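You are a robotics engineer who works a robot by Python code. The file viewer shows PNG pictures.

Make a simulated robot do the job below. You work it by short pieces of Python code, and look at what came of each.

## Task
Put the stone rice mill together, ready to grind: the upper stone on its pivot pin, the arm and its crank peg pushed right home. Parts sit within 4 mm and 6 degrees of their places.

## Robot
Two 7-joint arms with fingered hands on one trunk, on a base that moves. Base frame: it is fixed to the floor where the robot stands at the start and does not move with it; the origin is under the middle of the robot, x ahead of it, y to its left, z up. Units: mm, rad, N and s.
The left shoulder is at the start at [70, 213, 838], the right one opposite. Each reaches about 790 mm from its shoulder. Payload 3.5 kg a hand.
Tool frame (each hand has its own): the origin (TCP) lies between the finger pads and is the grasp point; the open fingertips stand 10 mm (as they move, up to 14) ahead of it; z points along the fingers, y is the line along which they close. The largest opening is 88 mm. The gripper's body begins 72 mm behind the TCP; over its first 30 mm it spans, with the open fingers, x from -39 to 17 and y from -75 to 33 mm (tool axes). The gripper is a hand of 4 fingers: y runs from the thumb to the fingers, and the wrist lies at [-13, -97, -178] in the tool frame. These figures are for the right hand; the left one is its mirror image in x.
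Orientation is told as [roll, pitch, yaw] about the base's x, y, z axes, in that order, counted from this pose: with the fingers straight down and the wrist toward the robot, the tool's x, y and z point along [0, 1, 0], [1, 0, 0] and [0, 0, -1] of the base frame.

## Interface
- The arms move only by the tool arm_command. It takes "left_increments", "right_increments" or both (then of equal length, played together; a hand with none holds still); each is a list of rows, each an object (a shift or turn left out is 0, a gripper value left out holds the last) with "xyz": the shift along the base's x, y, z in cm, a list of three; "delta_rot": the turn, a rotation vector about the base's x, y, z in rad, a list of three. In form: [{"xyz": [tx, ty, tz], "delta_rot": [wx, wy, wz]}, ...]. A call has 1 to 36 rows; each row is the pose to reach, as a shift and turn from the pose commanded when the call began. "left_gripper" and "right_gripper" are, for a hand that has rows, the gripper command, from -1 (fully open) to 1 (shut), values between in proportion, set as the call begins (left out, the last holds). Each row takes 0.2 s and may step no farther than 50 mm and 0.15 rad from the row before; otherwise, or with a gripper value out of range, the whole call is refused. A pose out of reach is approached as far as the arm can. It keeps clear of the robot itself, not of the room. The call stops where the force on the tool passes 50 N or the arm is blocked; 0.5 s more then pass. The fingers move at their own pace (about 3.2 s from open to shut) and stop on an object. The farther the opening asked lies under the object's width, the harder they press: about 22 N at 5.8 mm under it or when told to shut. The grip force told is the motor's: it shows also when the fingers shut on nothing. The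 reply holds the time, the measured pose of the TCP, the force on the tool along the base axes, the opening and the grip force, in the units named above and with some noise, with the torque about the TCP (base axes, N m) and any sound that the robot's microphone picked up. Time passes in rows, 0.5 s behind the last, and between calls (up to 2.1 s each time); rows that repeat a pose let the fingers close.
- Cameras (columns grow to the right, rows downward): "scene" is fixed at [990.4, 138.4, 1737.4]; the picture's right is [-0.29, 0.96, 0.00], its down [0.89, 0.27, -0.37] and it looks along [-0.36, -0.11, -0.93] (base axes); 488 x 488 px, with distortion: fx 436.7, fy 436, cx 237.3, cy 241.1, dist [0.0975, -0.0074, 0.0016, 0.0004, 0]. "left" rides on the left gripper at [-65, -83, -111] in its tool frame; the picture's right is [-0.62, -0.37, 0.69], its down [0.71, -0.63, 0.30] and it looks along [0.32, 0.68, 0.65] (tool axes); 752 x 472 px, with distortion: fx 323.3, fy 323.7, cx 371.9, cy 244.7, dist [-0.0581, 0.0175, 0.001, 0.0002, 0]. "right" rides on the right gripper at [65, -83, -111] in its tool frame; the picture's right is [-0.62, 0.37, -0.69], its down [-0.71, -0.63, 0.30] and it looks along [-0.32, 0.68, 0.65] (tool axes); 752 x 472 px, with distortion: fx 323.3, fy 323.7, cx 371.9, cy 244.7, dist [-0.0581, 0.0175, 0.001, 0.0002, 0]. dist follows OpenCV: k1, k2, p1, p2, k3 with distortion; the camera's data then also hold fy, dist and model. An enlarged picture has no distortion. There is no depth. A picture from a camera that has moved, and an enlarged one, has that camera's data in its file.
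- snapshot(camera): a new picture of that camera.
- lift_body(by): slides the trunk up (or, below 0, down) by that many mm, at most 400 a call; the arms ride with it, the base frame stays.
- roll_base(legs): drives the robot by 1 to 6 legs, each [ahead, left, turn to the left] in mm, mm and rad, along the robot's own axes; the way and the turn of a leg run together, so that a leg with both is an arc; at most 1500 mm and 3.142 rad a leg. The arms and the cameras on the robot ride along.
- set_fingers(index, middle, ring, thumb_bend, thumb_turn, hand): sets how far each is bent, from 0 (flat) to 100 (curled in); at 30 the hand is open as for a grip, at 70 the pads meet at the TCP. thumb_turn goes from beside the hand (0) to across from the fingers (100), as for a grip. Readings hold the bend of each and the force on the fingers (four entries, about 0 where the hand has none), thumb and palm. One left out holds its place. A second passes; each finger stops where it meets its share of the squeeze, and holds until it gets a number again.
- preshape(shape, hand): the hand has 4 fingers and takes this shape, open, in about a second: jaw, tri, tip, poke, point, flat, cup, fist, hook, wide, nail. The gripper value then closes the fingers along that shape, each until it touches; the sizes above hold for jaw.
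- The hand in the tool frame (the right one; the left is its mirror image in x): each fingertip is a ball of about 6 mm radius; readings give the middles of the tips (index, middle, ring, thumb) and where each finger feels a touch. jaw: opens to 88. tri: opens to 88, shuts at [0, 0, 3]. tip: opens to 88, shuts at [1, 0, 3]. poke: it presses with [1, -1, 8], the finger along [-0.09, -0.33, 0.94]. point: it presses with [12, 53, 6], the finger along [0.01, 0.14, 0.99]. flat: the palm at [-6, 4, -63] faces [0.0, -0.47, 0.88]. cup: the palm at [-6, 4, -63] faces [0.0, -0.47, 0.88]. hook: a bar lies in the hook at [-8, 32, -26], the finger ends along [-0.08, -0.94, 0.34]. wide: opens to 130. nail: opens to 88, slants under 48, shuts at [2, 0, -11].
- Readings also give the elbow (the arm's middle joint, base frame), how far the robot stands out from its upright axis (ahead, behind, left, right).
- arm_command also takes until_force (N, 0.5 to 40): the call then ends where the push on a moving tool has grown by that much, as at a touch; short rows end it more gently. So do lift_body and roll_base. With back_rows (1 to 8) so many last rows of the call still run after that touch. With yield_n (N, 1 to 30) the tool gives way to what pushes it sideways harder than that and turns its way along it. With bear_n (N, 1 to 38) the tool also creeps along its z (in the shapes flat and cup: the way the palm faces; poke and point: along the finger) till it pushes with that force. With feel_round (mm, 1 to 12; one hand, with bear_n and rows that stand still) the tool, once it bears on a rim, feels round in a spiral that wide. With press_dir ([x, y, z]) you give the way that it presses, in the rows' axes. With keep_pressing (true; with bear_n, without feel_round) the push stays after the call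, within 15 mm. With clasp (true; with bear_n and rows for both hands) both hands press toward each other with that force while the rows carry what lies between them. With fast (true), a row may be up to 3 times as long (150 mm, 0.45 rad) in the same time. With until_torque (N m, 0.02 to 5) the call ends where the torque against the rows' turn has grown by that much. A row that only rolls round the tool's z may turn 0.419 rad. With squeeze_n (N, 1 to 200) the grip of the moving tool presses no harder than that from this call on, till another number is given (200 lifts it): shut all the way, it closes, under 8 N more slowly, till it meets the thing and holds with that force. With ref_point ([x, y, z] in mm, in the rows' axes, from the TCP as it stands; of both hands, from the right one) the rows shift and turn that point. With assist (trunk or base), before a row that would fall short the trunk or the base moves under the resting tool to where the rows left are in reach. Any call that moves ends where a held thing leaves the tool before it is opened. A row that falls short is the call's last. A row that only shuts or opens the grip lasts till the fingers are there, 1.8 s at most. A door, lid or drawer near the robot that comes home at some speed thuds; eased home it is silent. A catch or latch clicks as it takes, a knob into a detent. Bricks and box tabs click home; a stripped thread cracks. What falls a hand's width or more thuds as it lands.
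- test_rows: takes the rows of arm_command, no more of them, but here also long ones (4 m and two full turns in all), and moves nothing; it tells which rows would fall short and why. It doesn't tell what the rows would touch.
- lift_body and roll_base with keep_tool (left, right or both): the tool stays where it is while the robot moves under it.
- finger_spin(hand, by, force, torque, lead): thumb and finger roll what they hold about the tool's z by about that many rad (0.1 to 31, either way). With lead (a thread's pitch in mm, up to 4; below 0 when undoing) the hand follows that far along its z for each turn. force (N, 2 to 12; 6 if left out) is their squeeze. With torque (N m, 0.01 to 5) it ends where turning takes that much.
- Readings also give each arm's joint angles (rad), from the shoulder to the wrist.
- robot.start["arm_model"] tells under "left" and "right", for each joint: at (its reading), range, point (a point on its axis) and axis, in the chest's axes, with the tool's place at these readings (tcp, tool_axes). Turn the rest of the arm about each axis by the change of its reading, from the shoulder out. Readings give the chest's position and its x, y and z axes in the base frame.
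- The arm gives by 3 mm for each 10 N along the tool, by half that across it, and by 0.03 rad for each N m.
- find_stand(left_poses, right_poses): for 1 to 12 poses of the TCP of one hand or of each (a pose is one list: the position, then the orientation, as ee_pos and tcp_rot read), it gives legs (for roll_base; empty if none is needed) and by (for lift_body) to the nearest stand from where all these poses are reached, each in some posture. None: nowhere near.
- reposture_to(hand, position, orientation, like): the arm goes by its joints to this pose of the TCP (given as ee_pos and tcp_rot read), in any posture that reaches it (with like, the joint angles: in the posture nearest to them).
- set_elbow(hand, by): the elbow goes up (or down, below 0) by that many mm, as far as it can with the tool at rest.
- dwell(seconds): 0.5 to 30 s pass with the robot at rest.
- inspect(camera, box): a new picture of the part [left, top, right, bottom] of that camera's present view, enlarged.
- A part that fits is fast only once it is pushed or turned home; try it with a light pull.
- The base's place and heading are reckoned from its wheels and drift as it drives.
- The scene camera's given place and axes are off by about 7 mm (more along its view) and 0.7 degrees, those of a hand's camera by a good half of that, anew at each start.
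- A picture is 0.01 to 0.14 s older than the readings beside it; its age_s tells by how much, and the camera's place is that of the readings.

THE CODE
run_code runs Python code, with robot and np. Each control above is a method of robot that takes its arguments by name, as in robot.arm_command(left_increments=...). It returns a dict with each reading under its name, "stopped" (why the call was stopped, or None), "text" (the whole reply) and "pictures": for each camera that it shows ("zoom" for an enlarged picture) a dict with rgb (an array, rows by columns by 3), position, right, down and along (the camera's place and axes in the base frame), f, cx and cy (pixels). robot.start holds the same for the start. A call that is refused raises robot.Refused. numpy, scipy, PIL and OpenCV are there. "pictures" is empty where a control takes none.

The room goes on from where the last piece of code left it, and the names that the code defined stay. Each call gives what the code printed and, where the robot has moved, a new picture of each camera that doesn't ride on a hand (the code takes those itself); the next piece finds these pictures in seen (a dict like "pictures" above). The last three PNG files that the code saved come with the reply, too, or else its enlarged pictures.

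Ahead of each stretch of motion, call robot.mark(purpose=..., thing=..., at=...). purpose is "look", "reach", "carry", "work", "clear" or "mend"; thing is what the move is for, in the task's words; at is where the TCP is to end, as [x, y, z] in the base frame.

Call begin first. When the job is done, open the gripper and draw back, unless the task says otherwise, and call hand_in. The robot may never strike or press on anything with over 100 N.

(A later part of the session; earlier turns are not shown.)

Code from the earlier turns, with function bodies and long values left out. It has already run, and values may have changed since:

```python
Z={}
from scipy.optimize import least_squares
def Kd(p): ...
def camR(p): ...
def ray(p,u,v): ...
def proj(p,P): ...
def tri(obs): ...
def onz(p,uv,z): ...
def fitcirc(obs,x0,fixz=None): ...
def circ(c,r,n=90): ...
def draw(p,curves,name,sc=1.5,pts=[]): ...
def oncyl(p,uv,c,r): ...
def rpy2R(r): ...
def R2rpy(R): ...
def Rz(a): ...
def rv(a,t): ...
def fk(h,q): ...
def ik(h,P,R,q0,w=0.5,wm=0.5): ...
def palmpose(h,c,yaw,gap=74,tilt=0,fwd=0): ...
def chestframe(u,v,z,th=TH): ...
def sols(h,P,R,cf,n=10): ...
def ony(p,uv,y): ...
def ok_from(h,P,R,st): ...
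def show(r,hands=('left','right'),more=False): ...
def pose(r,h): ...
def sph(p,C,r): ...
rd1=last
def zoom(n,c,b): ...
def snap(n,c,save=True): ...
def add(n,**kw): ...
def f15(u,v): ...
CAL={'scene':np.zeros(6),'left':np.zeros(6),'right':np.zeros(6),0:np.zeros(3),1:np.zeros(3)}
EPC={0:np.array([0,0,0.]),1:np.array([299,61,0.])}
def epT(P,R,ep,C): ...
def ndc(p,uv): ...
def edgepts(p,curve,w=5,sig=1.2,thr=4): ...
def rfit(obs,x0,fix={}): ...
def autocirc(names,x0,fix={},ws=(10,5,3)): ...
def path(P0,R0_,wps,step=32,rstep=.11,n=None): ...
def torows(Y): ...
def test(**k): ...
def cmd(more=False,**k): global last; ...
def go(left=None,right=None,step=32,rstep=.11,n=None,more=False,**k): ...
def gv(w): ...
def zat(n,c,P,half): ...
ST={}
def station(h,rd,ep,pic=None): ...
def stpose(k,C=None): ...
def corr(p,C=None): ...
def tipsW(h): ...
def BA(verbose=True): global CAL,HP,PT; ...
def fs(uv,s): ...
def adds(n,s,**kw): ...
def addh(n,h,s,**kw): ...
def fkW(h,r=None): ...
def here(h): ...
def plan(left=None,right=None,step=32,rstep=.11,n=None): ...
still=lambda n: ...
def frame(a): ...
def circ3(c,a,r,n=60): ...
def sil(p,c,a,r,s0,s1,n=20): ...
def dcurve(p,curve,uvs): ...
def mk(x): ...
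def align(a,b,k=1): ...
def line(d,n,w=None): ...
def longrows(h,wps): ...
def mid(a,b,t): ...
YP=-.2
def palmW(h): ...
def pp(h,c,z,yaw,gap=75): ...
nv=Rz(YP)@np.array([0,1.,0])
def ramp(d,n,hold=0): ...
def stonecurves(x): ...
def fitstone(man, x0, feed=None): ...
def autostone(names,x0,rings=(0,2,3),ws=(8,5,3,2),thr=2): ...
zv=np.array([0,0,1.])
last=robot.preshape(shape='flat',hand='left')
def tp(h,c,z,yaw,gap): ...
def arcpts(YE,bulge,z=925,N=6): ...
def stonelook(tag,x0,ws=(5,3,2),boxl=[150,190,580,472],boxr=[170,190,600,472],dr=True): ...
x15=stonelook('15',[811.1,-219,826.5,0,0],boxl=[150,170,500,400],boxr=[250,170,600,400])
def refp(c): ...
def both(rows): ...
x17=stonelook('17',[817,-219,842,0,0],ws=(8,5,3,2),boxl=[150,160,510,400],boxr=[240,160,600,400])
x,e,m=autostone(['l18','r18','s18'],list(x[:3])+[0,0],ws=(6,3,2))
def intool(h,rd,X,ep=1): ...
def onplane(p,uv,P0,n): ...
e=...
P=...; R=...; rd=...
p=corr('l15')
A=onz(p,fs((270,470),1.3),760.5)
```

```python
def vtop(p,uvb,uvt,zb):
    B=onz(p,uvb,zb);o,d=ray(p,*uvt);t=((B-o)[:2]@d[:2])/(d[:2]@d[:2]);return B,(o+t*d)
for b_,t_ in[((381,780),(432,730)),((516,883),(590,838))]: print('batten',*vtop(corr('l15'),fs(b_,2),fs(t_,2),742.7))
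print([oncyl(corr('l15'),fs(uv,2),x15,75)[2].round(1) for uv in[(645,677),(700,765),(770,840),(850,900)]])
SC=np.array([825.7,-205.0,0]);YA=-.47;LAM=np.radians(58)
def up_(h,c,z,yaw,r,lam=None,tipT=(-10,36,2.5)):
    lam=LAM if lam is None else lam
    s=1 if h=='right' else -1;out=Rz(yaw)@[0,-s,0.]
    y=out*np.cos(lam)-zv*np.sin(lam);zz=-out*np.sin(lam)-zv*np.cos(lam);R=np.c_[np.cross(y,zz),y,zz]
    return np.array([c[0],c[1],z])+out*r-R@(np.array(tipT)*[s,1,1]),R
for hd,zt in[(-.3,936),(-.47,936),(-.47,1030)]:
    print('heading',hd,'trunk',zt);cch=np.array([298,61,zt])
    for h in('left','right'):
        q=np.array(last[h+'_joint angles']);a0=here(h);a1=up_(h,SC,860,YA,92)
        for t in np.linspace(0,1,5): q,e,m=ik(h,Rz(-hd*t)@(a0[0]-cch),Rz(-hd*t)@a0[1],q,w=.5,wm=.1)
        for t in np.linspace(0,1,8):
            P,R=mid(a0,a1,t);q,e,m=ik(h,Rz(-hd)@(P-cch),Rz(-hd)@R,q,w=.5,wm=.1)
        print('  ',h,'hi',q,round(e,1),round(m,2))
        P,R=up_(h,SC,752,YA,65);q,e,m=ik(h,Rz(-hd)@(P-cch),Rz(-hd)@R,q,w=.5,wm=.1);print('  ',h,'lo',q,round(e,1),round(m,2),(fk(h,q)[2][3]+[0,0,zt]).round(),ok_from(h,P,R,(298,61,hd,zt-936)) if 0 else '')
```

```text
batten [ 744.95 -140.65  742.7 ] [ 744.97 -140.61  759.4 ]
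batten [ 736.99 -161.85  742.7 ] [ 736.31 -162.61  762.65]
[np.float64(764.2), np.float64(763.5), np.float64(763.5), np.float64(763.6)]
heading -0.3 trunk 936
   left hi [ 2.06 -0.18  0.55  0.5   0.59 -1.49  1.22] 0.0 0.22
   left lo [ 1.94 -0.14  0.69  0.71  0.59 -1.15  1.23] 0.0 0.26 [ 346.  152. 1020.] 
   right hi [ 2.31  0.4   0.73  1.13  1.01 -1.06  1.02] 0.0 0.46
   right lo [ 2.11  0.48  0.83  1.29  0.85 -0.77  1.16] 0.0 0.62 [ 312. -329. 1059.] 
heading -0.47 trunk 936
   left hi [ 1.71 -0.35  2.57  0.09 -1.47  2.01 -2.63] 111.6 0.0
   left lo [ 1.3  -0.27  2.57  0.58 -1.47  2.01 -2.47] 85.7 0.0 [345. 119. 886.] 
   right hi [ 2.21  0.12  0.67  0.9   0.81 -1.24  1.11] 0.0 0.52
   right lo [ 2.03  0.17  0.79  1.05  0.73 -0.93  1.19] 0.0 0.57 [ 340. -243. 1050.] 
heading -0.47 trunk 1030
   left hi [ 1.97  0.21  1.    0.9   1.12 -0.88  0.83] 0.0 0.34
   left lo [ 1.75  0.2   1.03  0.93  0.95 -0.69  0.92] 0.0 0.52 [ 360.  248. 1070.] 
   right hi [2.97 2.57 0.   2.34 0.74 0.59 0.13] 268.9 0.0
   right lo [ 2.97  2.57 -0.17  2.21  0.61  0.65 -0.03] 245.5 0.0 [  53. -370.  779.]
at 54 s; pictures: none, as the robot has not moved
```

```python
robot.mark(purpose='mend',thing='upper stone',at=up_('left',SC,752,YA,65)[0].round().tolist())
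W={}
for h,s_ in(('left',1),('right',-1)):
    a0=here(h);a1=up_(h,SC,860,YA,98);m_=mid(a0,a1,.6)
    W[h]=[(a0[0]+nv*s_*16+zv*14,a0[1]),(m_[0]+nv*s_*8+zv*8,m_[1])];print(h,a0[0],W[h][1][0],a1[0])
kw=plan(left=W['left'],right=W['right'],step=20,rstep=.1)
t=robot.test_rows(**kw);print(t['text'])
if 'every row is in reach' in t['text']:
    cmd(**kw)
```

```text
left [ 765.07 -200.31  869.72] [ 830.41 -154.65  891.  ] [ 871.32 -137.27  891.85]
right [ 764.04 -207.39  868.01] [ 782.77 -259.87  890.32] [ 797.91 -281.78  891.85]
every row is in reach
left fingertips at the last pose, as now bent (base frame): [[886.0, -114.0, 848.0], [877.0, -108.0, 829.0], [851.0, -124.0, 839.0], [887.0, -116.0, 892.0]]
right fingertips at the last pose, as now bent (base frame): [[800.0, -319.0, 842.0], [789.0, -314.0, 825.0], [778.0, -290.0, 832.0], [800.0, -323.0, 888.0]]
t 56.6 stopped: None base [299.2, 61.6, 0.003] chest [296.4, 59.8, 935.8]
left [828.6, -155.0, 892.6] [-0.831, 0.822, 0.506] F [0.0, 0.3, 0.8] T [-0.02, 0.0, 0.01] w 80.6 g 0.1 q [1.934, -0.169, 1.656, 0.969, 1.152, -0.176, 0.782] elb [632.2, 196.6, 1041.9]
right [782.7, -253.3, 892.7] [0.931, 0.888, -1.162] F [0.7, 0.3, -0.3] T [0.01, -0.01, 0.0] w 0.1 g 0.0 q [2.407, 1.395, 1.258, 2.023, 1.288, -0.166, 0.983] elb [425.8, -435.7, 990.7]
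extra {"left joints allow a turn about the tool's z of": [2.967, -0.175], "right joints allow a turn about the tool's z of": [2.443, -4.363]}
at 57 s; pictures: scene
```

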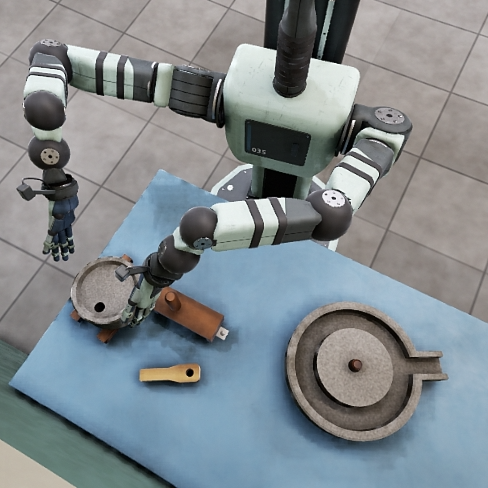

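```python
zoom('s19','scene',[50,225,200,375]);snap('left19','left',False);snap('right19','right',False)
x,e,m=autocirc(['s19'],[827,-200,826.5,64],{2:826.5,3:64});print(x,e,m)
x,e,m=autostone(['left19','right19','s19'],list(x[:3])+[0,0],ws=(6,3,2));print(x,x[3:]*57.3,e,m);x19=x
for n,f_,s_ in[('left19','a.png',1.3),('right19','b.png',1.3),('s19','c.png',2)]: draw(corr(n),stonecurves(x)[0],f_,s_,pts=[PT['peg_top']])
print(tipsW('left'),tipsW('right'))
```

```text
[ 827.62 -198.55  826.5    64.  ] 0.24 93
[ 828.43 -199.08  824.54   -0.     -0.  ] [-0.16 -0.  ] 0.27857444539945986 654
[[ 886.65 -113.93  849.25]
 [ 876.11 -107.82  830.62]
 [ 857.18 -102.08  828.88]
 [ 887.45 -116.1   893.28]] [[ 800.55 -318.19  842.27]
 [ 789.87 -310.13  826.85]
 [ 771.63 -306.88  824.05]
 [ 799.73 -321.87  887.7 ]]
at 57 s; pictures: a.png, b.png, c.png
```

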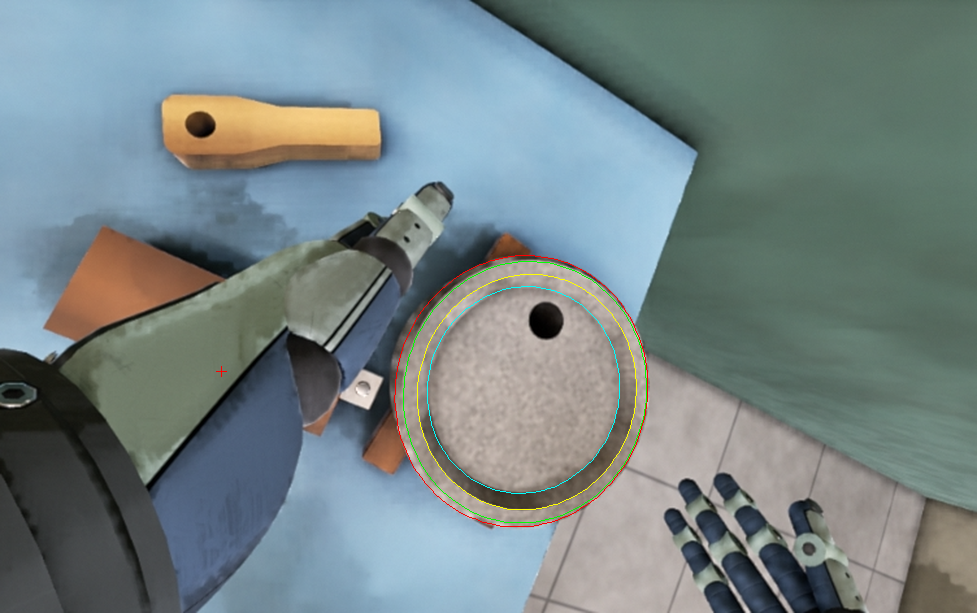

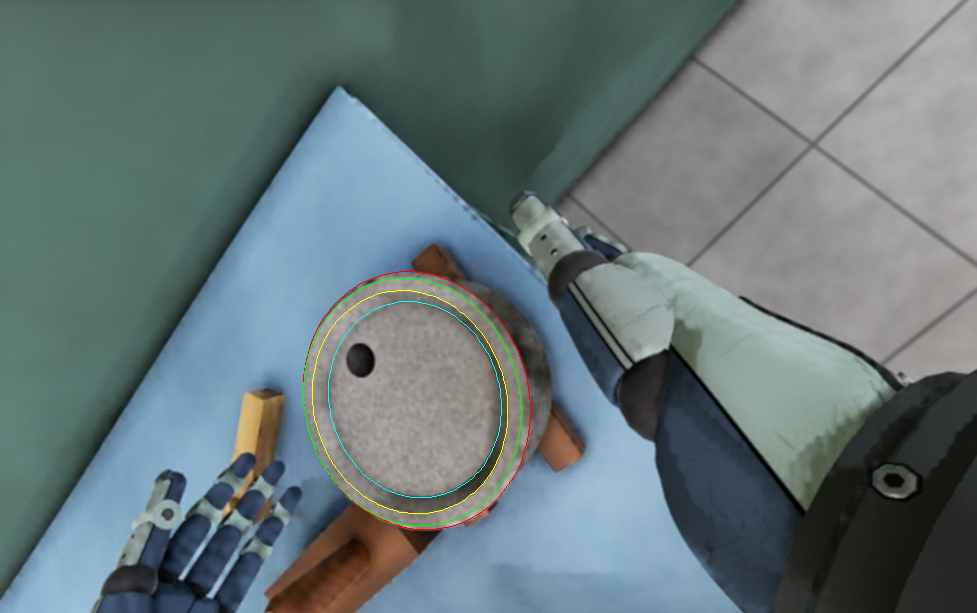

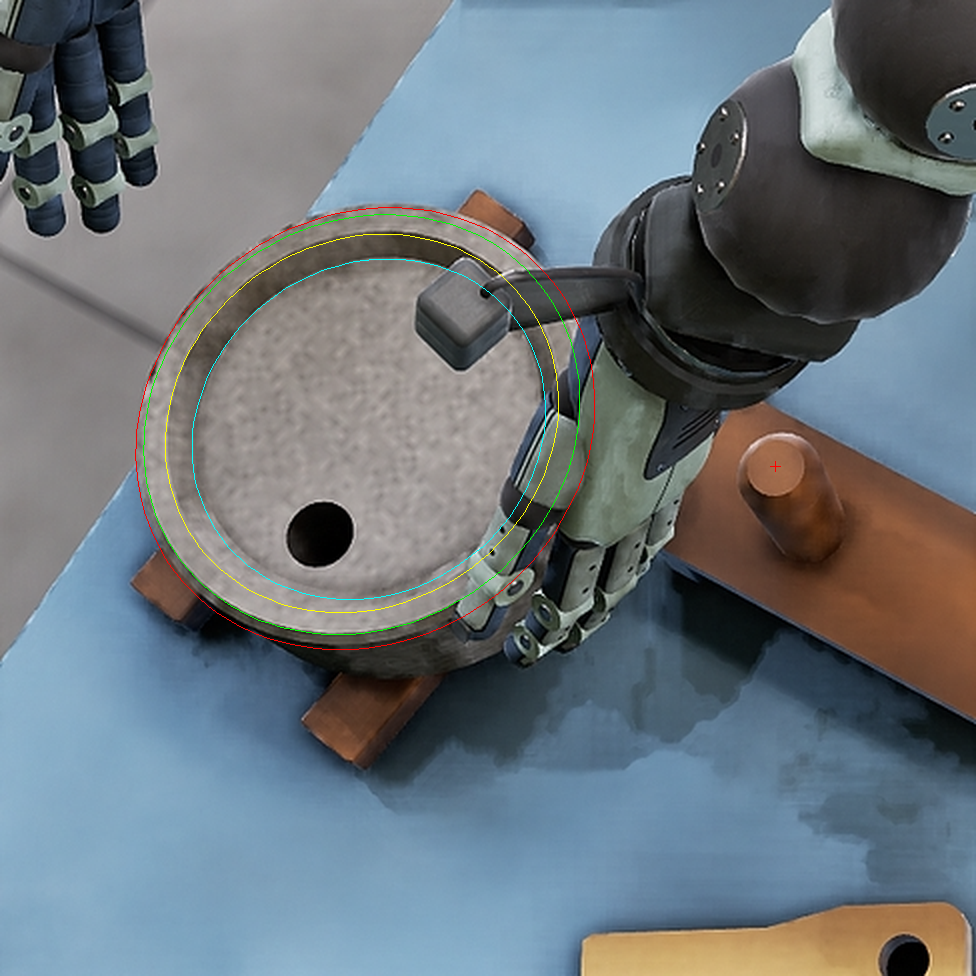

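```python
p=corr('s19');A=onz(p,fs((478,190),2),760);B=onz(p,fs((132,580),2),760);C_=onz(p,fs((347,755),2),760);bd=(B-A)/np.linalg.norm(B-A);bn=np.cross(zv,bd)
SC=np.array([828.0,-198.9,0]);print('batten dir',np.arctan2(bd[1],bd[0]),(A-SC)@bn,(C_-SC)@bn)
last=robot.roll_base(legs=[[18,4,-.45]],keep_tool='both');show(last)
snap('left20','left');snap('right20','right');
```

```text
batten dir -0.34276498332212973 -51.697815568845435 48.4730718365387
t 60.8 stopped: None base [316.6, 59.1, -0.44] chest [315.7, 60.6, 935.7]
left [830.5, -150.9, 891.8] [-0.831, 0.821, 0.519] F [0.4, 0.0, 0.0] T [0.01, -0.01, -0.01] w 80.6 g 0.0 q [1.883, 0.525, 1.766, 1.698, 1.368, 0.056, 1.185] elb [751.6, 226.5, 1027.1]
right [785.3, -249.4, 892.3] [0.922, 0.889, -1.155] F [-0.5, -0.3, 0.1] T [0.01, 0.01, 0.0] w 0.1 g 0.1 q [2.149, 0.74, 1.283, 1.742, 0.897, -0.274, 1.004] elb [393.5, -410.5, 1056.4]
at 61 s; pictures: scene, left20.png, right20.png
```

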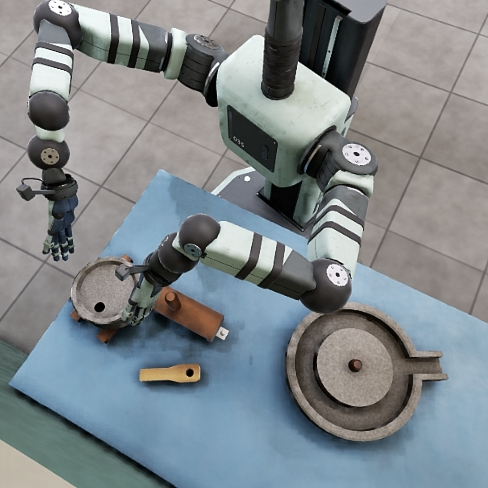

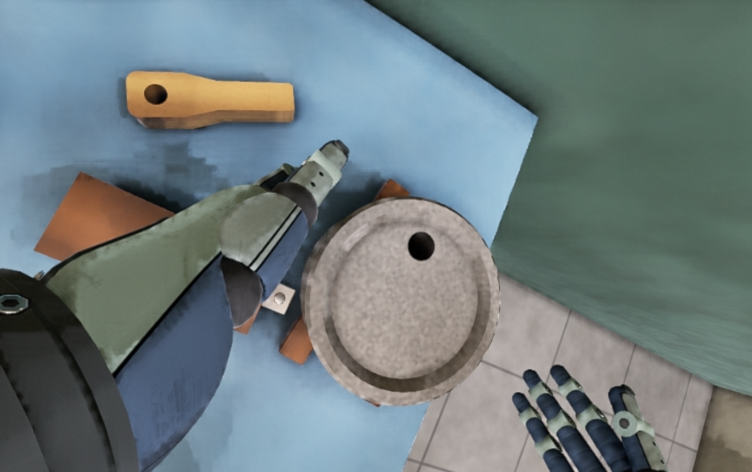

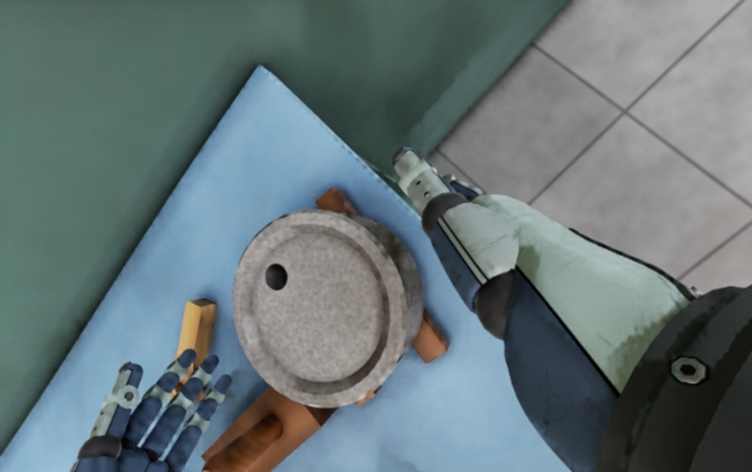

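```python
EP=2;EPC[2]=np.array([316.6,59.1,0]);CAL[2]=np.zeros(3)
for n in('left20','right20'): Z[n]['ep']=2
for k in [k for k in ST if k[1]==last['time_s']]: del ST[k]
def register(obs):
    # obs: (picture, map point, uv); fits the wheel drift of this epoch and the stops' pose noise
    ks=sorted(set(station(Z[n]['cam'],Z[n]['rd'],Z[n]['ep'],Z[n]) for n,_,_ in obs))
    def C_(x):
        C=dict(CAL);C[EP]=x[:3]
        for i,k in enumerate(ks): C[k]=x[3+6*i:9+6*i]
        return C
    def f(x):
        C=C_(x);o=[]
        for n,X,uv in obs:
            p=corr(n,C);d=np.linalg.norm(X-p['position']);o.extend((proj(p,X)[0]-uv)/np.hypot(.8,.4*p['f']/d))
        return np.r_[o,x[:3]/[6,6,.015],x[3:]/np.tile([.8,.8,.8,.0015,.0015,.0015],len(ks))]
    s=least_squares(f,np.zeros(3+6*len(ks)),x_scale='jac',loss='soft_l1',f_scale=2);CAL.update(C_(s.x));print('drift',s.x[:2],round(s.x[2],4),'stops',s.x[3:].reshape(-1,6)[:,:3],'res',s.fun[:2*len(obs)].round(1))
feed19=tri([(corr('left19'),fs((546,320),1.3)),(corr('right19'),fs((360,360),1.3)),(corr('s19'),fs((320,534),2))]);print(feed19)
register([('left20',PT['arm_hole'],(155.5,94)),('left20',PT['holder_c4'],(80,172)),('left20',PT['holder_c1'],(34,249)),('left20',PT['screwR'],(280,298)),('left20',feed19[0],(421,246)),('left20',PT['tfar'],(538,118)),('right20',PT['tfar'],(261,65)),('right20',feed19[0],(276,276.5))])
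def torows(Y):
    Q=Rz(-CAL[EP][2]);return [dict(xyz=(Q@y[:3]/10).tolist(),delta_rot=(Q@y[3:]).tolist()) for y in np.array(Y,float)]
YA=-.45
W={h:[up_(h,SC,850,YA,96),up_(h,SC,800,YA,88),up_(h,SC,752,YA,86),up_(h,SC,752,YA,58),up_(h,SC,885,YA,58)] for h in('left','right')}
t=robot.test_rows(left_increments=longrows('left',W['left']),right_increments=longrows('right',W['right']));print(t['text'])
```

```text
(array([ 867.95, -199.43,  817.86]), array([0.88, 0.36, 0.93]))
drift [-0.99 -0.79] -0.0061 stops [[-0.42 -0.27 -0.11]
 [ 0.4   0.25  0.07]] res [-0.1 -0.2  0.7 -1.2  0.   0.9 -0.9  0.4  0.  -0.1  0.3  0.9 -1.5  0.6  0.4 -0.5]
every row is in reach
left fingertips at the last pose, as now bent (base frame): [[892.0, -112.0, 860.0], [875.0, -102.0, 850.0], [859.0, -96.0, 857.0], [913.0, -124.0, 897.0]]
right fingertips at the last pose, as now bent (base frame): [[805.0, -296.0, 858.0], [789.0, -285.0, 849.0], [771.0, -280.0, 857.0], [826.0, -306.0, 897.0]]
at 61 s; pictures: scene
```

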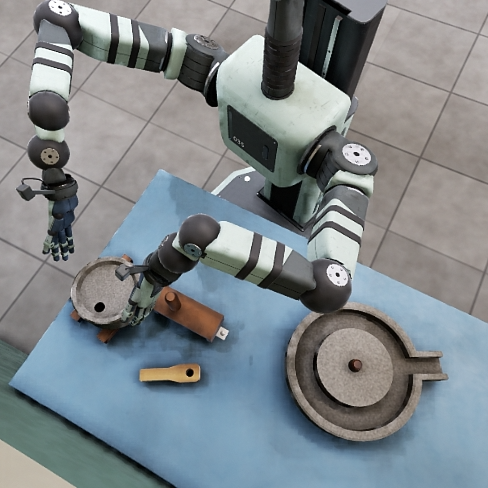

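```python
for h in('left','right'):
    last=robot.set_fingers(index=43,middle=42,ring=43,thumb_bend=21,thumb_turn=100,hand=h)
go(left=[up_('left',SC,845,YA,96),up_('left',SC,815,YA,92)],right=[up_('right',SC,845,YA,96),up_('right',SC,815,YA,92)],step=18,rstep=.08,squeeze_n=14,more=True)
def rel(X,c=None,yaw=None): return (np.array(X)-(SC if c is None else np.array([c[0],c[1],0])))@Rz(YA if yaw is None else yaw)
for h in('left','right'): print(h,rel(tipsW(h)))
snap('left21','left');snap('right21','right');zoom('s21','scene',[40,240,200,400]);draw(corr('s21'),[],'c.png',2)
```

```text
t 67.6 stopped: None base [316.6, 59.1, -0.44] chest [316.2, 59.3, 936.2]
left [872.4, -132.0, 847.5] [0.002, 1.014, 1.13] F [-0.2, 0.1, -0.4] T [-0.01, -0.03, 0.01] w 77.7 g 0.1 q [2.098, 0.229, 1.016, 1.002, 1.157, -0.916, 0.902] elb [722.1, 154.2, 1068.0]
    fingers bend [43.0, 42.0, 43.0, 22.0, 97.0] ff [0.0, 0.1, 0.1, 0.0, 0.0, 0.1] tips [[-4.9, 36.9, 3.2], [9.1, 37.0, 3.2], [22.9, 36.9, 0.1], [-0.3, -57.0, -0.6]]
right [809.2, -267.5, 846.4] [-0.001, 1.015, -2.011] F [-0.2, 0.3, 1.0] T [-0.01, 0.0, 0.02] w 76.2 g 0.0 q [2.1, 0.264, 1.0, 0.991, 1.187, -0.925, 0.838] elb [495.1, -319.9, 1069.7]
    fingers bend [43.0, 41.0, 43.0, 29.0, 97.0] ff [0.0, 0.0, 0.0, 0.0, 0.1, 0.0] tips [[4.6, 35.4, 2.7], [-9.5, 38.1, 4.2], [-23.9, 36.1, 0.3], [1.1, -55.6, -1.8]]
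extra {"left joints allow a turn about the tool's z of": [3.316, -0.698], "right joints allow a turn about the tool's z of": [0.698, -3.316]}
left [[ 15.2   92.09 814.89]
 [  1.2   92.12 814.83]
 [-12.6   94.66 816.57]
 [ 10.83  45.71 896.64]]
right [[ 16.37 -91.54 815.27]
 [  2.27 -91.75 812.19]
 [-12.12 -94.06 815.95]
 [ 12.7  -47.28 894.9 ]]
at 68 s; pictures: scene, left21.png, right21.png, c.png
```

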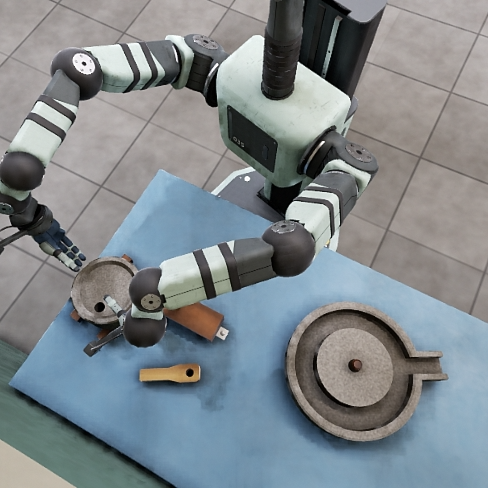

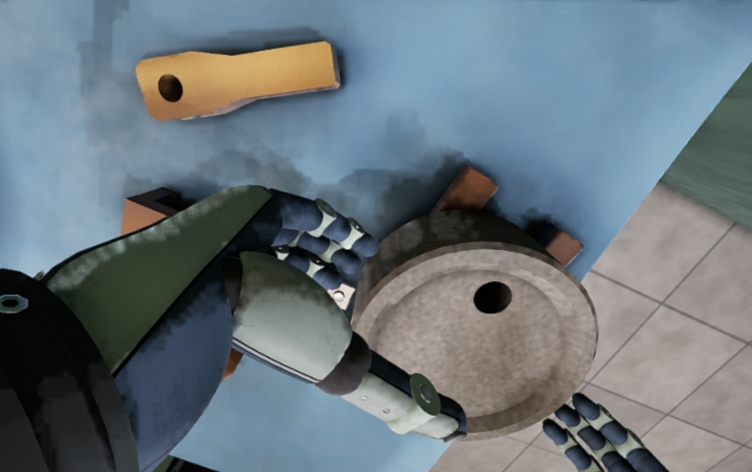

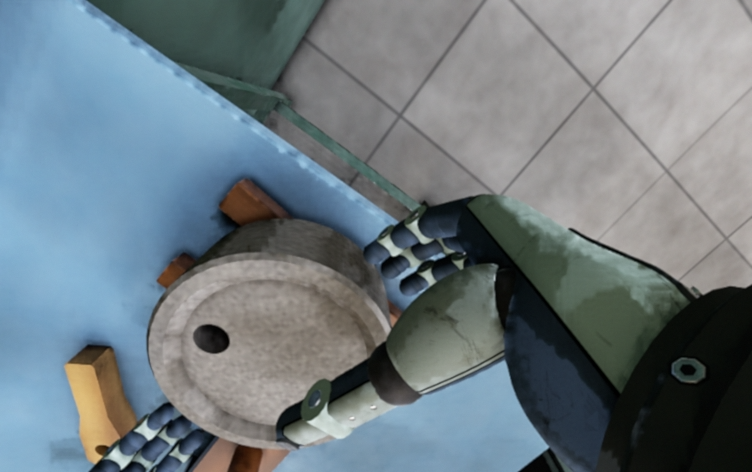

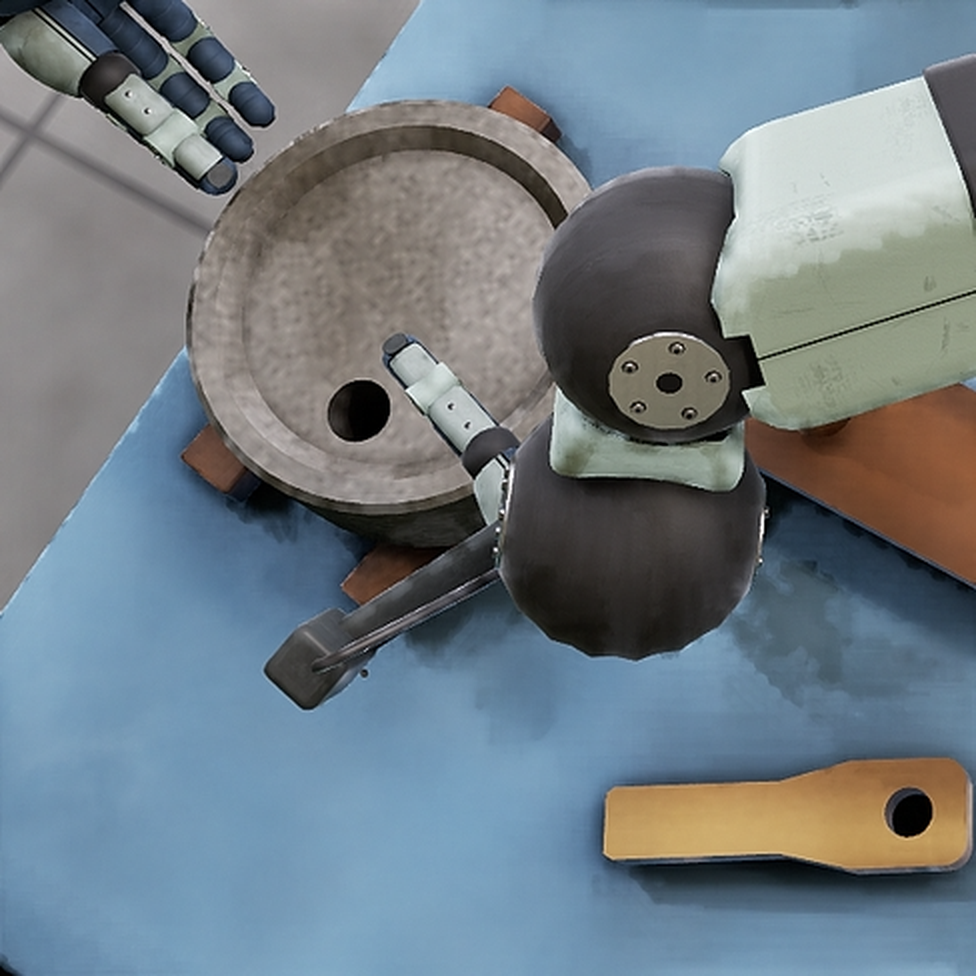

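```python
zoom('l21','left',[260,170,620,445]);zoom('r21','right',[130,170,490,455])
for n in('l21','r21','s21'):
    x,e,m=autostone([n],[828,-198.9,826.5,0,0],ws=(6,3,2));print(n,x[:3],x[3:]*57.3,round(e,2),m,autocirc([n],[828,-198.9,822.5,75],{3:75},ws=(5,3))[0])
zoom('r21f','right',[350,195,490,305]);zoom('l21f','left',[260,185,400,295])
for n,h in(('r21f','right'),('l21f','left')): draw(corr(n),[sph(corr(n),t,6) for t in tipsW(h)]+[circ([*SC[:2],822.5],75),circ([*SC[:2],763.7],75)],n+'.png',1.5)
```

```text
l21 [ 828.56 -198.87  825.66] [-0.22 -0.45] 0.12 170 [ 828.56 -198.49  822.88   75.  ]
r21 [ 827.64 -198.24  825.38] [ 0.22 -0.36] 0.11 176 [ 827.55 -198.45  821.75   75.  ]
s21 [ 826.55 -200.73  821.47] [-0.42  0.35] 0.31 241 [ 826.71 -200.5   818.96   75.  ]
at 68 s; pictures: r21f.png, l21f.png
```

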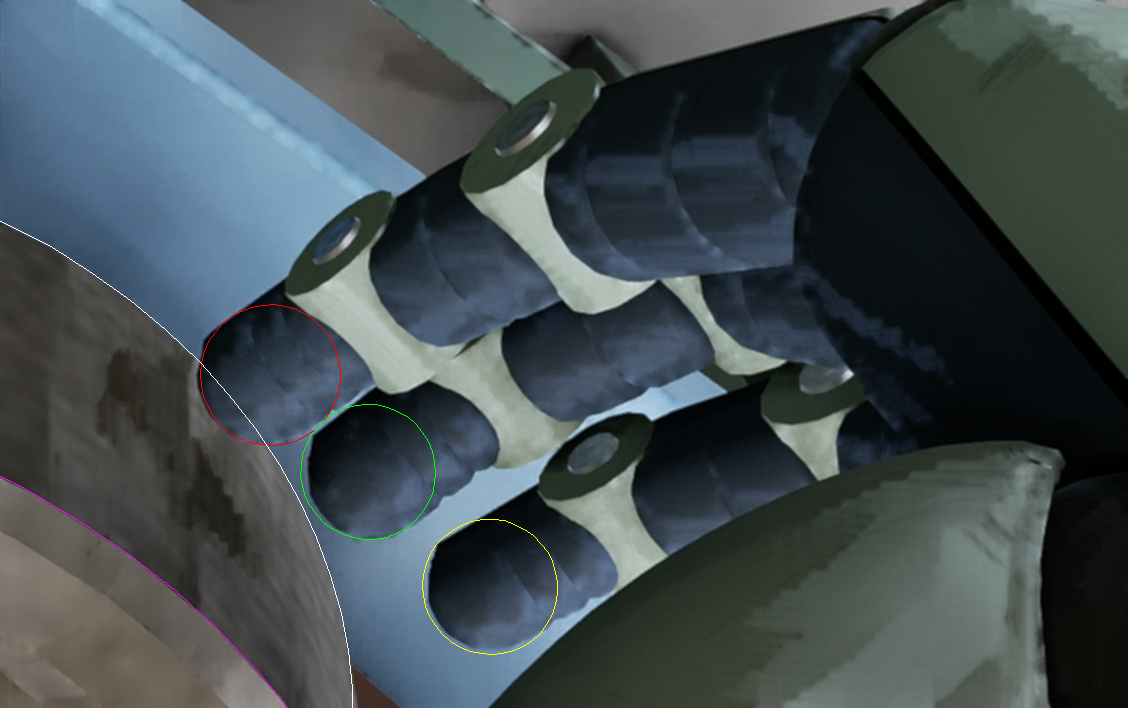

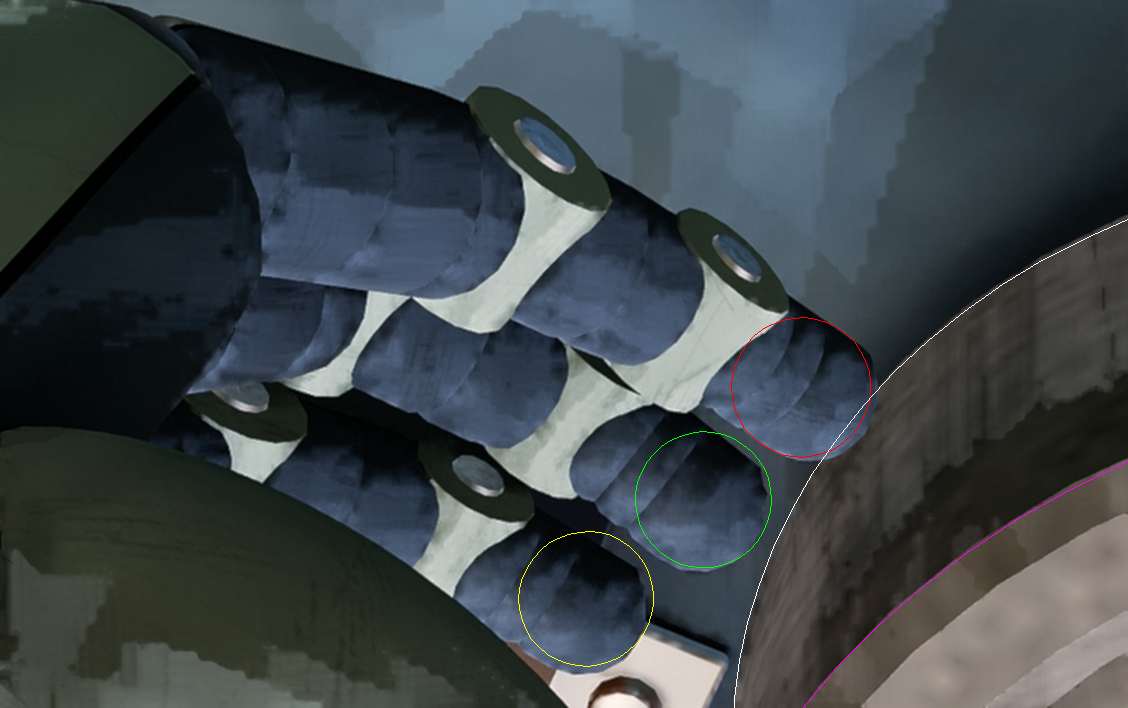

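```python
SC=np.array([828.1,-198.6,0]);SCf=SC+Rz(YA)@[1,0,0]
go(left=[up_('left',SCf,775,YA,89),up_('left',SCf,754,YA,85)],right=[up_('right',SCf,775,YA,89),up_('right',SCf,754,YA,85)],step=14,more=True)
for h in('left','right'): print(h,rel(tipsW(h)))
zoom('l22','left',[260,150,640,472]);zoom('r22','right',[110,150,490,472])
for n,h in(('r22','right'),('l22','left')):
    print(n,autocirc([n],[828,-198.9,822.5,75],{3:75},ws=(5,3)))
    draw(corr(n),[sph(corr(n),t,6) for t in tipsW(h)]+[circ([*SC[:2],822.5],75),circ([*SC[:2],763.7],75)],n+'.png',1.5)
```

```text
t 69.4 stopped: None base [316.6, 59.1, -0.44] chest [316.3, 59.2, 936.2]
left [870.8, -138.2, 785.9] [-0.007, 1.006, 1.12] F [0.1, -0.1, -0.7] T [0.01, -0.03, 0.0] w 77.7 g 0.2 q [1.976, 0.272, 1.075, 1.087, 1.077, -0.752, 0.96] elb [738.2, 158.2, 1040.1]
    fingers bend [43.0, 42.0, 43.0, 22.0, 97.0] ff [0.0, 0.0, 0.0, 0.0, 0.0, 0.0] tips [[-4.9, 36.9, 3.2], [9.1, 37.0, 3.2], [22.9, 36.9, 0.1], [-0.3, -57.0, -0.6]]
right [812.3, -260.8, 785.5] [-0.001, 1.015, -2.022] F [-0.2, -0.1, 0.7] T [-0.02, 0.02, -0.04] w 77.0 g 0.0 q [1.976, 0.325, 1.082, 1.096, 1.107, -0.752, 0.916] elb [500.0, -341.5, 1038.7]
    fingers bend [43.0, 42.0, 43.0, 23.0, 97.0] ff [0.1, 0.0, 0.0, 0.1, 0.0, 0.0] tips [[4.6, 35.4, 2.7], [-8.3, 36.9, 3.0], [-23.9, 36.1, 0.3], [0.5, -57.0, -1.3]]
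extra {"left joints allow a turn about the tool's z of": [3.142, -0.698], "right joints allow a turn about the tool's z of": [0.873, -3.142]}
left [[ 16.93  84.94 753.02]
 [  2.93  84.99 752.88]
 [-10.87  87.55 754.56]
 [ 12.01  37.99 834.41]]
right [[ 16.66 -84.23 755.46]
 [  3.75 -84.69 754.02]
 [-11.86 -86.47 756.12]
 [ 12.8  -38.81 836.03]]
r22 (array([ 828.28, -198.14,  821.2 ,   75.  ]), np.float64(0.07), 54)
l22 (array([ 828.39, -198.41,  821.79,   75.  ]), np.float64(0.07), 58)
at 69 s; pictures: scene, r22.png, l22.png
```

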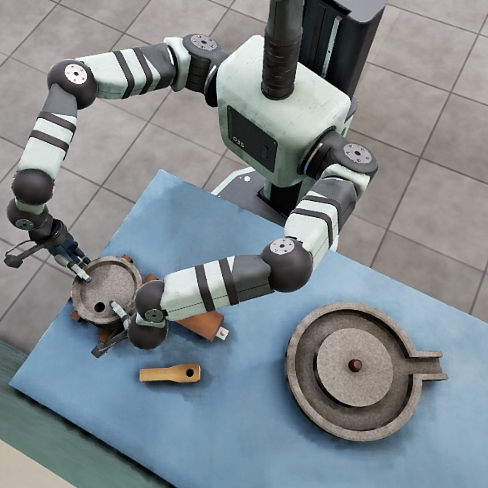

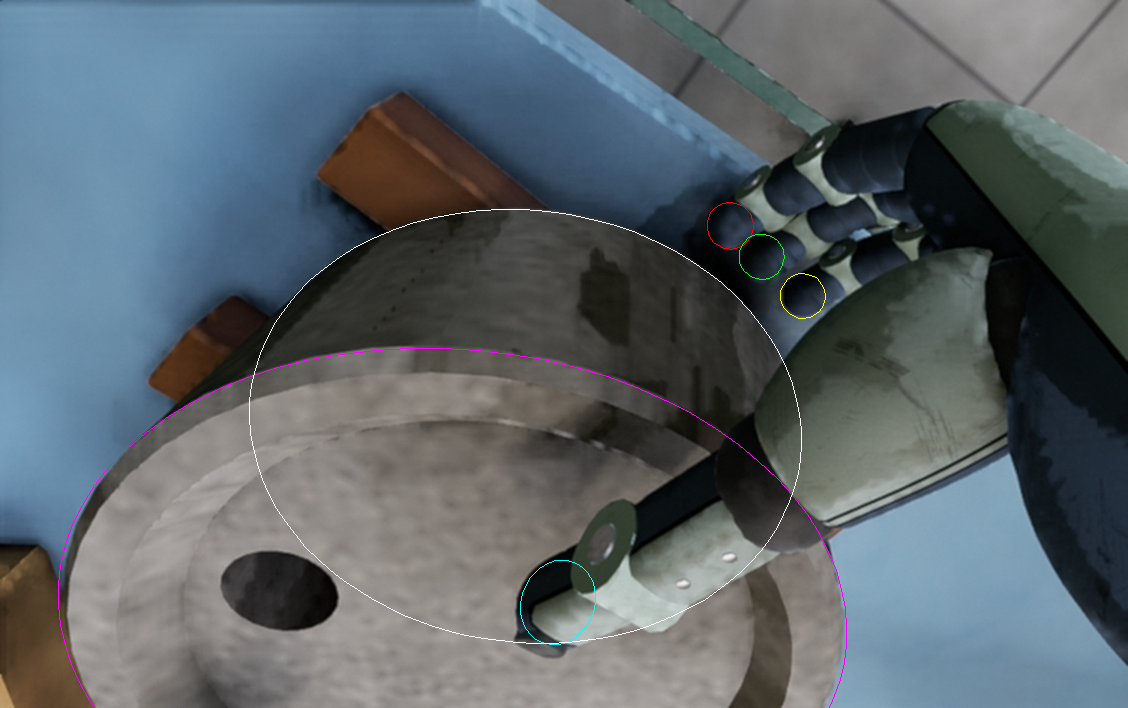

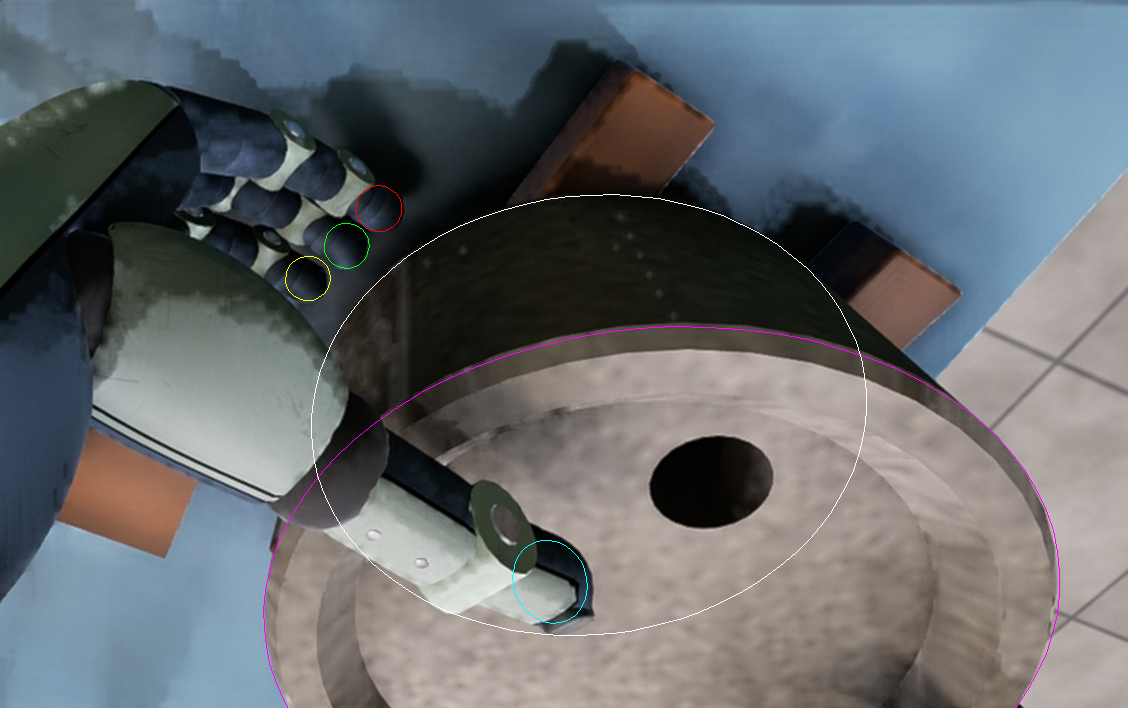

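```python
nv=Rz(YA)@[0,1.,0];fv=Rz(YA)@[1.,0,0]
ins=[1,4,8,12,16,19,21.5]
cmd(left_increments=torows([np.r_[-nv*d+(-fv*1.3-zv*2.2)*min(1,(i+1)/2),0,0,0] for i,d in enumerate(ins)]),
    right_increments=torows([np.r_[nv*d*.98+(-fv*1.2-zv*4.3)*min(1,(i+1)/2),0,0,0] for i,d in enumerate(ins)]),until_force=7,more=True)
for h in('left','right'): print(h,rel(tipsW(h)))
zoom('l23','left',[260,150,640,472]);zoom('r23','right',[110,150,490,472])
for n,h in(('r23','right'),('l23','left')):
    print(n,autocirc([n],[828,-198.9,822.5,75],{3:75},ws=(5,3)))
    draw(corr(n),[sph(corr(n),t,6) for t in tipsW(h)]+[circ([*SC[:2],822.5],75),circ([*SC[:2],763.7],75)],n+'.png',1.5)
```

```text
t 71.2 stopped: None base [316.6, 59.1, -0.44] chest [316.2, 59.2, 936.2]
left [859.5, -154.5, 783.4] [-0.007, 1.005, 1.12] F [-0.6, 0.3, -0.6] T [0.03, -0.01, 0.04] w 77.7 g 0.2 q [1.963, 0.237, 1.096, 1.082, 1.068, -0.735, 0.998] elb [735.3, 145.4, 1035.9]
    fingers bend [43.0, 42.0, 43.0, 22.0, 97.0] ff [0.2, 0.0, 0.0, 0.1, 0.1, 0.0] tips [[-4.9, 36.9, 3.2], [9.1, 37.0, 3.2], [22.9, 36.9, 0.1], [-0.3, -57.0, -0.6]]
right [819.3, -241.4, 781.6] [-0.001, 1.013, -2.021] F [-0.4, 0.2, -0.4] T [-0.01, 0.0, -0.02] w 77.1 g 0.1 q [1.96, 0.291, 1.107, 1.103, 1.094, -0.724, 0.962] elb [507.1, -330.8, 1038.2]
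    fingers bend [43.0, 42.0, 43.0, 23.0, 97.0] ff [0.2, 0.0, 0.1, 0.1, 0.0, 0.0] tips [[5.0, 36.0, 2.8], [-8.3, 36.9, 3.0], [-23.9, 36.1, 0.3], [0.5, -57.0, -1.3]]
extra {"left joints allow a turn about the tool's z of": [3.316, -0.698], "right joints allow a turn about the tool's z of": [0.873, -3.316]}
left [[ 14.62  64.47 750.41]
 [  0.63  64.52 750.28]
 [-13.18  67.08 751.97]
 [  9.76  17.47 831.77]]
right [[ 14.94 -64.18 750.15]
 [  1.64 -64.42 749.28]
 [-13.97 -66.21 751.39]
 [ 10.64 -18.41 831.23]]
r23 (array([ 827.98, -198.45,  820.58,   75.  ]), np.float64(0.06), 58)
l23 (array([ 827.76, -198.55,  821.78,   75.  ]), np.float64(0.08), 61)
at 71 s; pictures: scene, r23.png, l23.png
```

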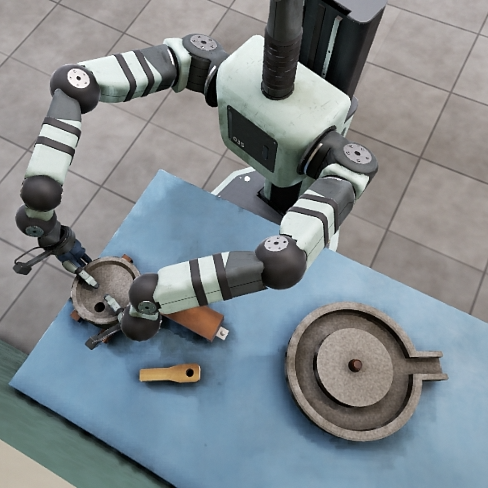

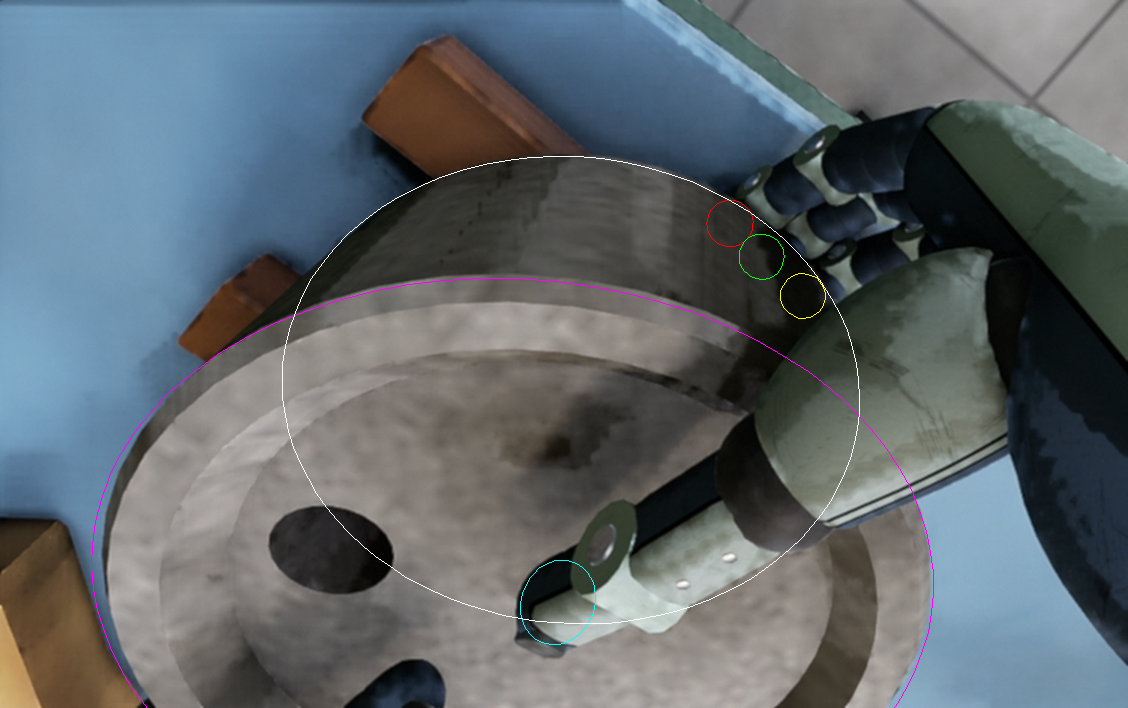

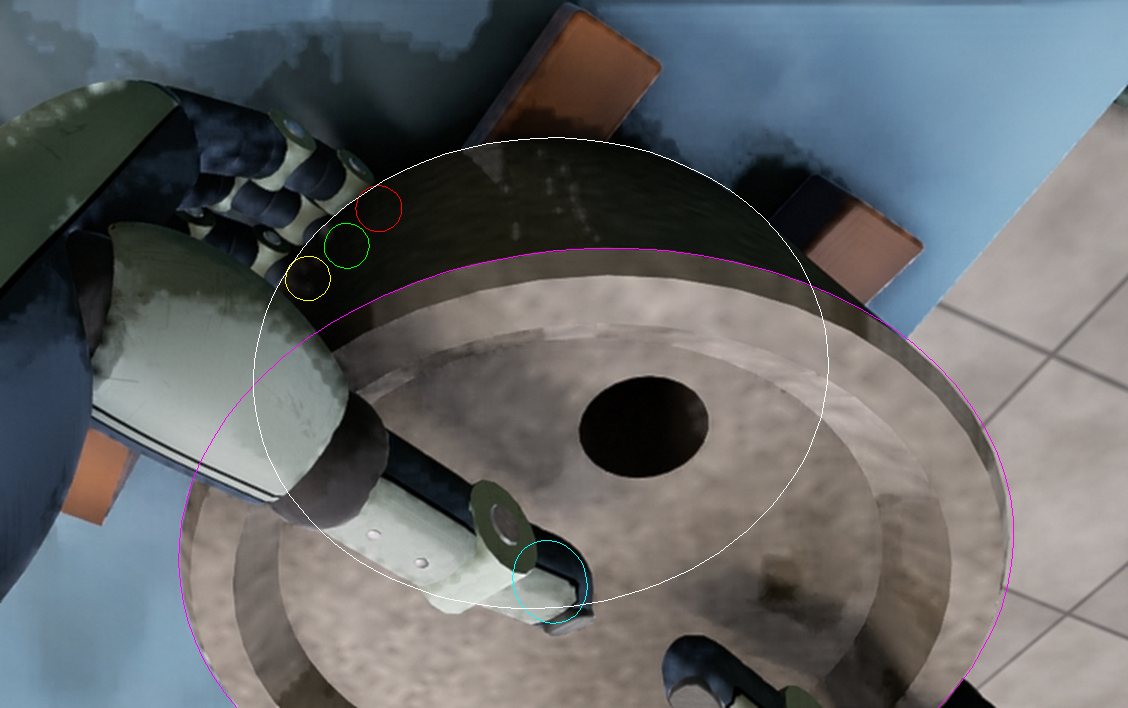

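```python
cmd(left_increments=line([0,0,3.],1),right_increments=line([0,0,3.],1))
for h in('left','right'):
    last=robot.set_fingers(index=50,middle=49,ring=51,thumb_bend=44,hand=h)
last=robot.dwell(seconds=.6)
show(last,more=True)
for h in('left','right'): print(h,rel(tipsW(h)))
```

```text
t 71.9 stopped: None base [316.6, 59.1, -0.44] chest [316.6, 59.0, 936.1]
left [861.5, -156.0, 785.8] [-0.004, 1.009, 1.124] F [1.1, 0.3, -2.1] T [-0.07, 0.01, -0.02] w 78.9 g 1.0 q [1.969, 0.236, 1.094, 1.08, 1.072, -0.74, 0.998] elb [734.8, 143.6, 1038.6]
right [817.8, -241.5, 783.5] [-0.003, 1.014, -2.022] F [1.0, -0.2, -1.1] T [0.03, 0.0, -0.01] w 79.1 g 0.7 q [1.965, 0.291, 1.107, 1.101, 1.098, -0.73, 0.96] elb [504.0, -329.3, 1036.3]
extra {'left_touch': [[-5.6, 34.6, -8.3], None, [23.4, 33.5, -7.6], None], 'right_touch': [[6.5, 34.8, -9.4], None, None, None], "left joints allow a turn about the tool's z of": [3.316, -0.698], "right joints allow a turn about the tool's z of": [0.873, -3.316]}
t 75.0 stopped: None base [316.6, 59.1, -0.44] chest [317.8, 58.6, 935.6]
left [862.0, -156.2, 785.6] [-0.012, 1.018, 1.119] F [0.9, 2.8, -0.7] T [-0.37, 0.01, -0.05] w 63.1 g 14.0 q [1.965, 0.246, 1.105, 1.091, 1.066, -0.731, 1.0] elb [736.3, 149.8, 1033.1]
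    fingers bend [44.0, 47.0, 45.0, 39.0, 99.0] ff [5.9, 5.5, 5.8, 0.0, 10.1, 0.0] tips [[-5.5, 33.3, 2.9], [8.7, 30.7, 4.1], [24.2, 33.2, 1.3], [0.9, -44.6, 1.5]]
right [817.9, -241.6, 783.3] [0.0, 1.022, -2.02] F [-1.8, -1.5, -0.4] T [0.25, -0.18, 0.0] w 63.9 g 13.2 q [1.963, 0.302, 1.115, 1.112, 1.094, -0.723, 0.963] elb [504.2, -334.0, 1033.2]
    fingers bend [44.0, 47.0, 46.0, 39.0, 99.0] ff [5.3, 5.5, 5.7, 0.0, 11.1, 0.0] tips [[5.2, 35.1, 3.1], [-9.7, 31.3, 3.8], [-23.9, 32.4, 0.3], [-0.7, -43.9, 2.4]]
extra {'left_mean force': [0.26, 2.78, -0.55], 'left_touch': [[-6.0, 35.4, -8.0], [9.6, 28.2, 1.5], [24.1, 32.3, -6.3], [1.1, -39.9, 4.3]], 'right_mean force': [-2.33, -1.96, -0.47], 'right_touch': [[6.1, 33.9, -10.0], [-9.1, 27.1, 1.9], [-24.5, 31.0, -4.6], [-0.6, -40.7, 4.4]]}
left [[ 17.06  62.49 755.32]
 [  2.86  60.07 756.82]
 [-12.65  63.73 756.07]
 [ 10.36  22.71 822.28]]
right [[ 14.82 -63.2  752.31]
 [ -0.06 -60.53 755.17]
 [-14.29 -64.   756.05]
 [  9.11 -22.53 820.06]]
at 75 s; pictures: scene
```

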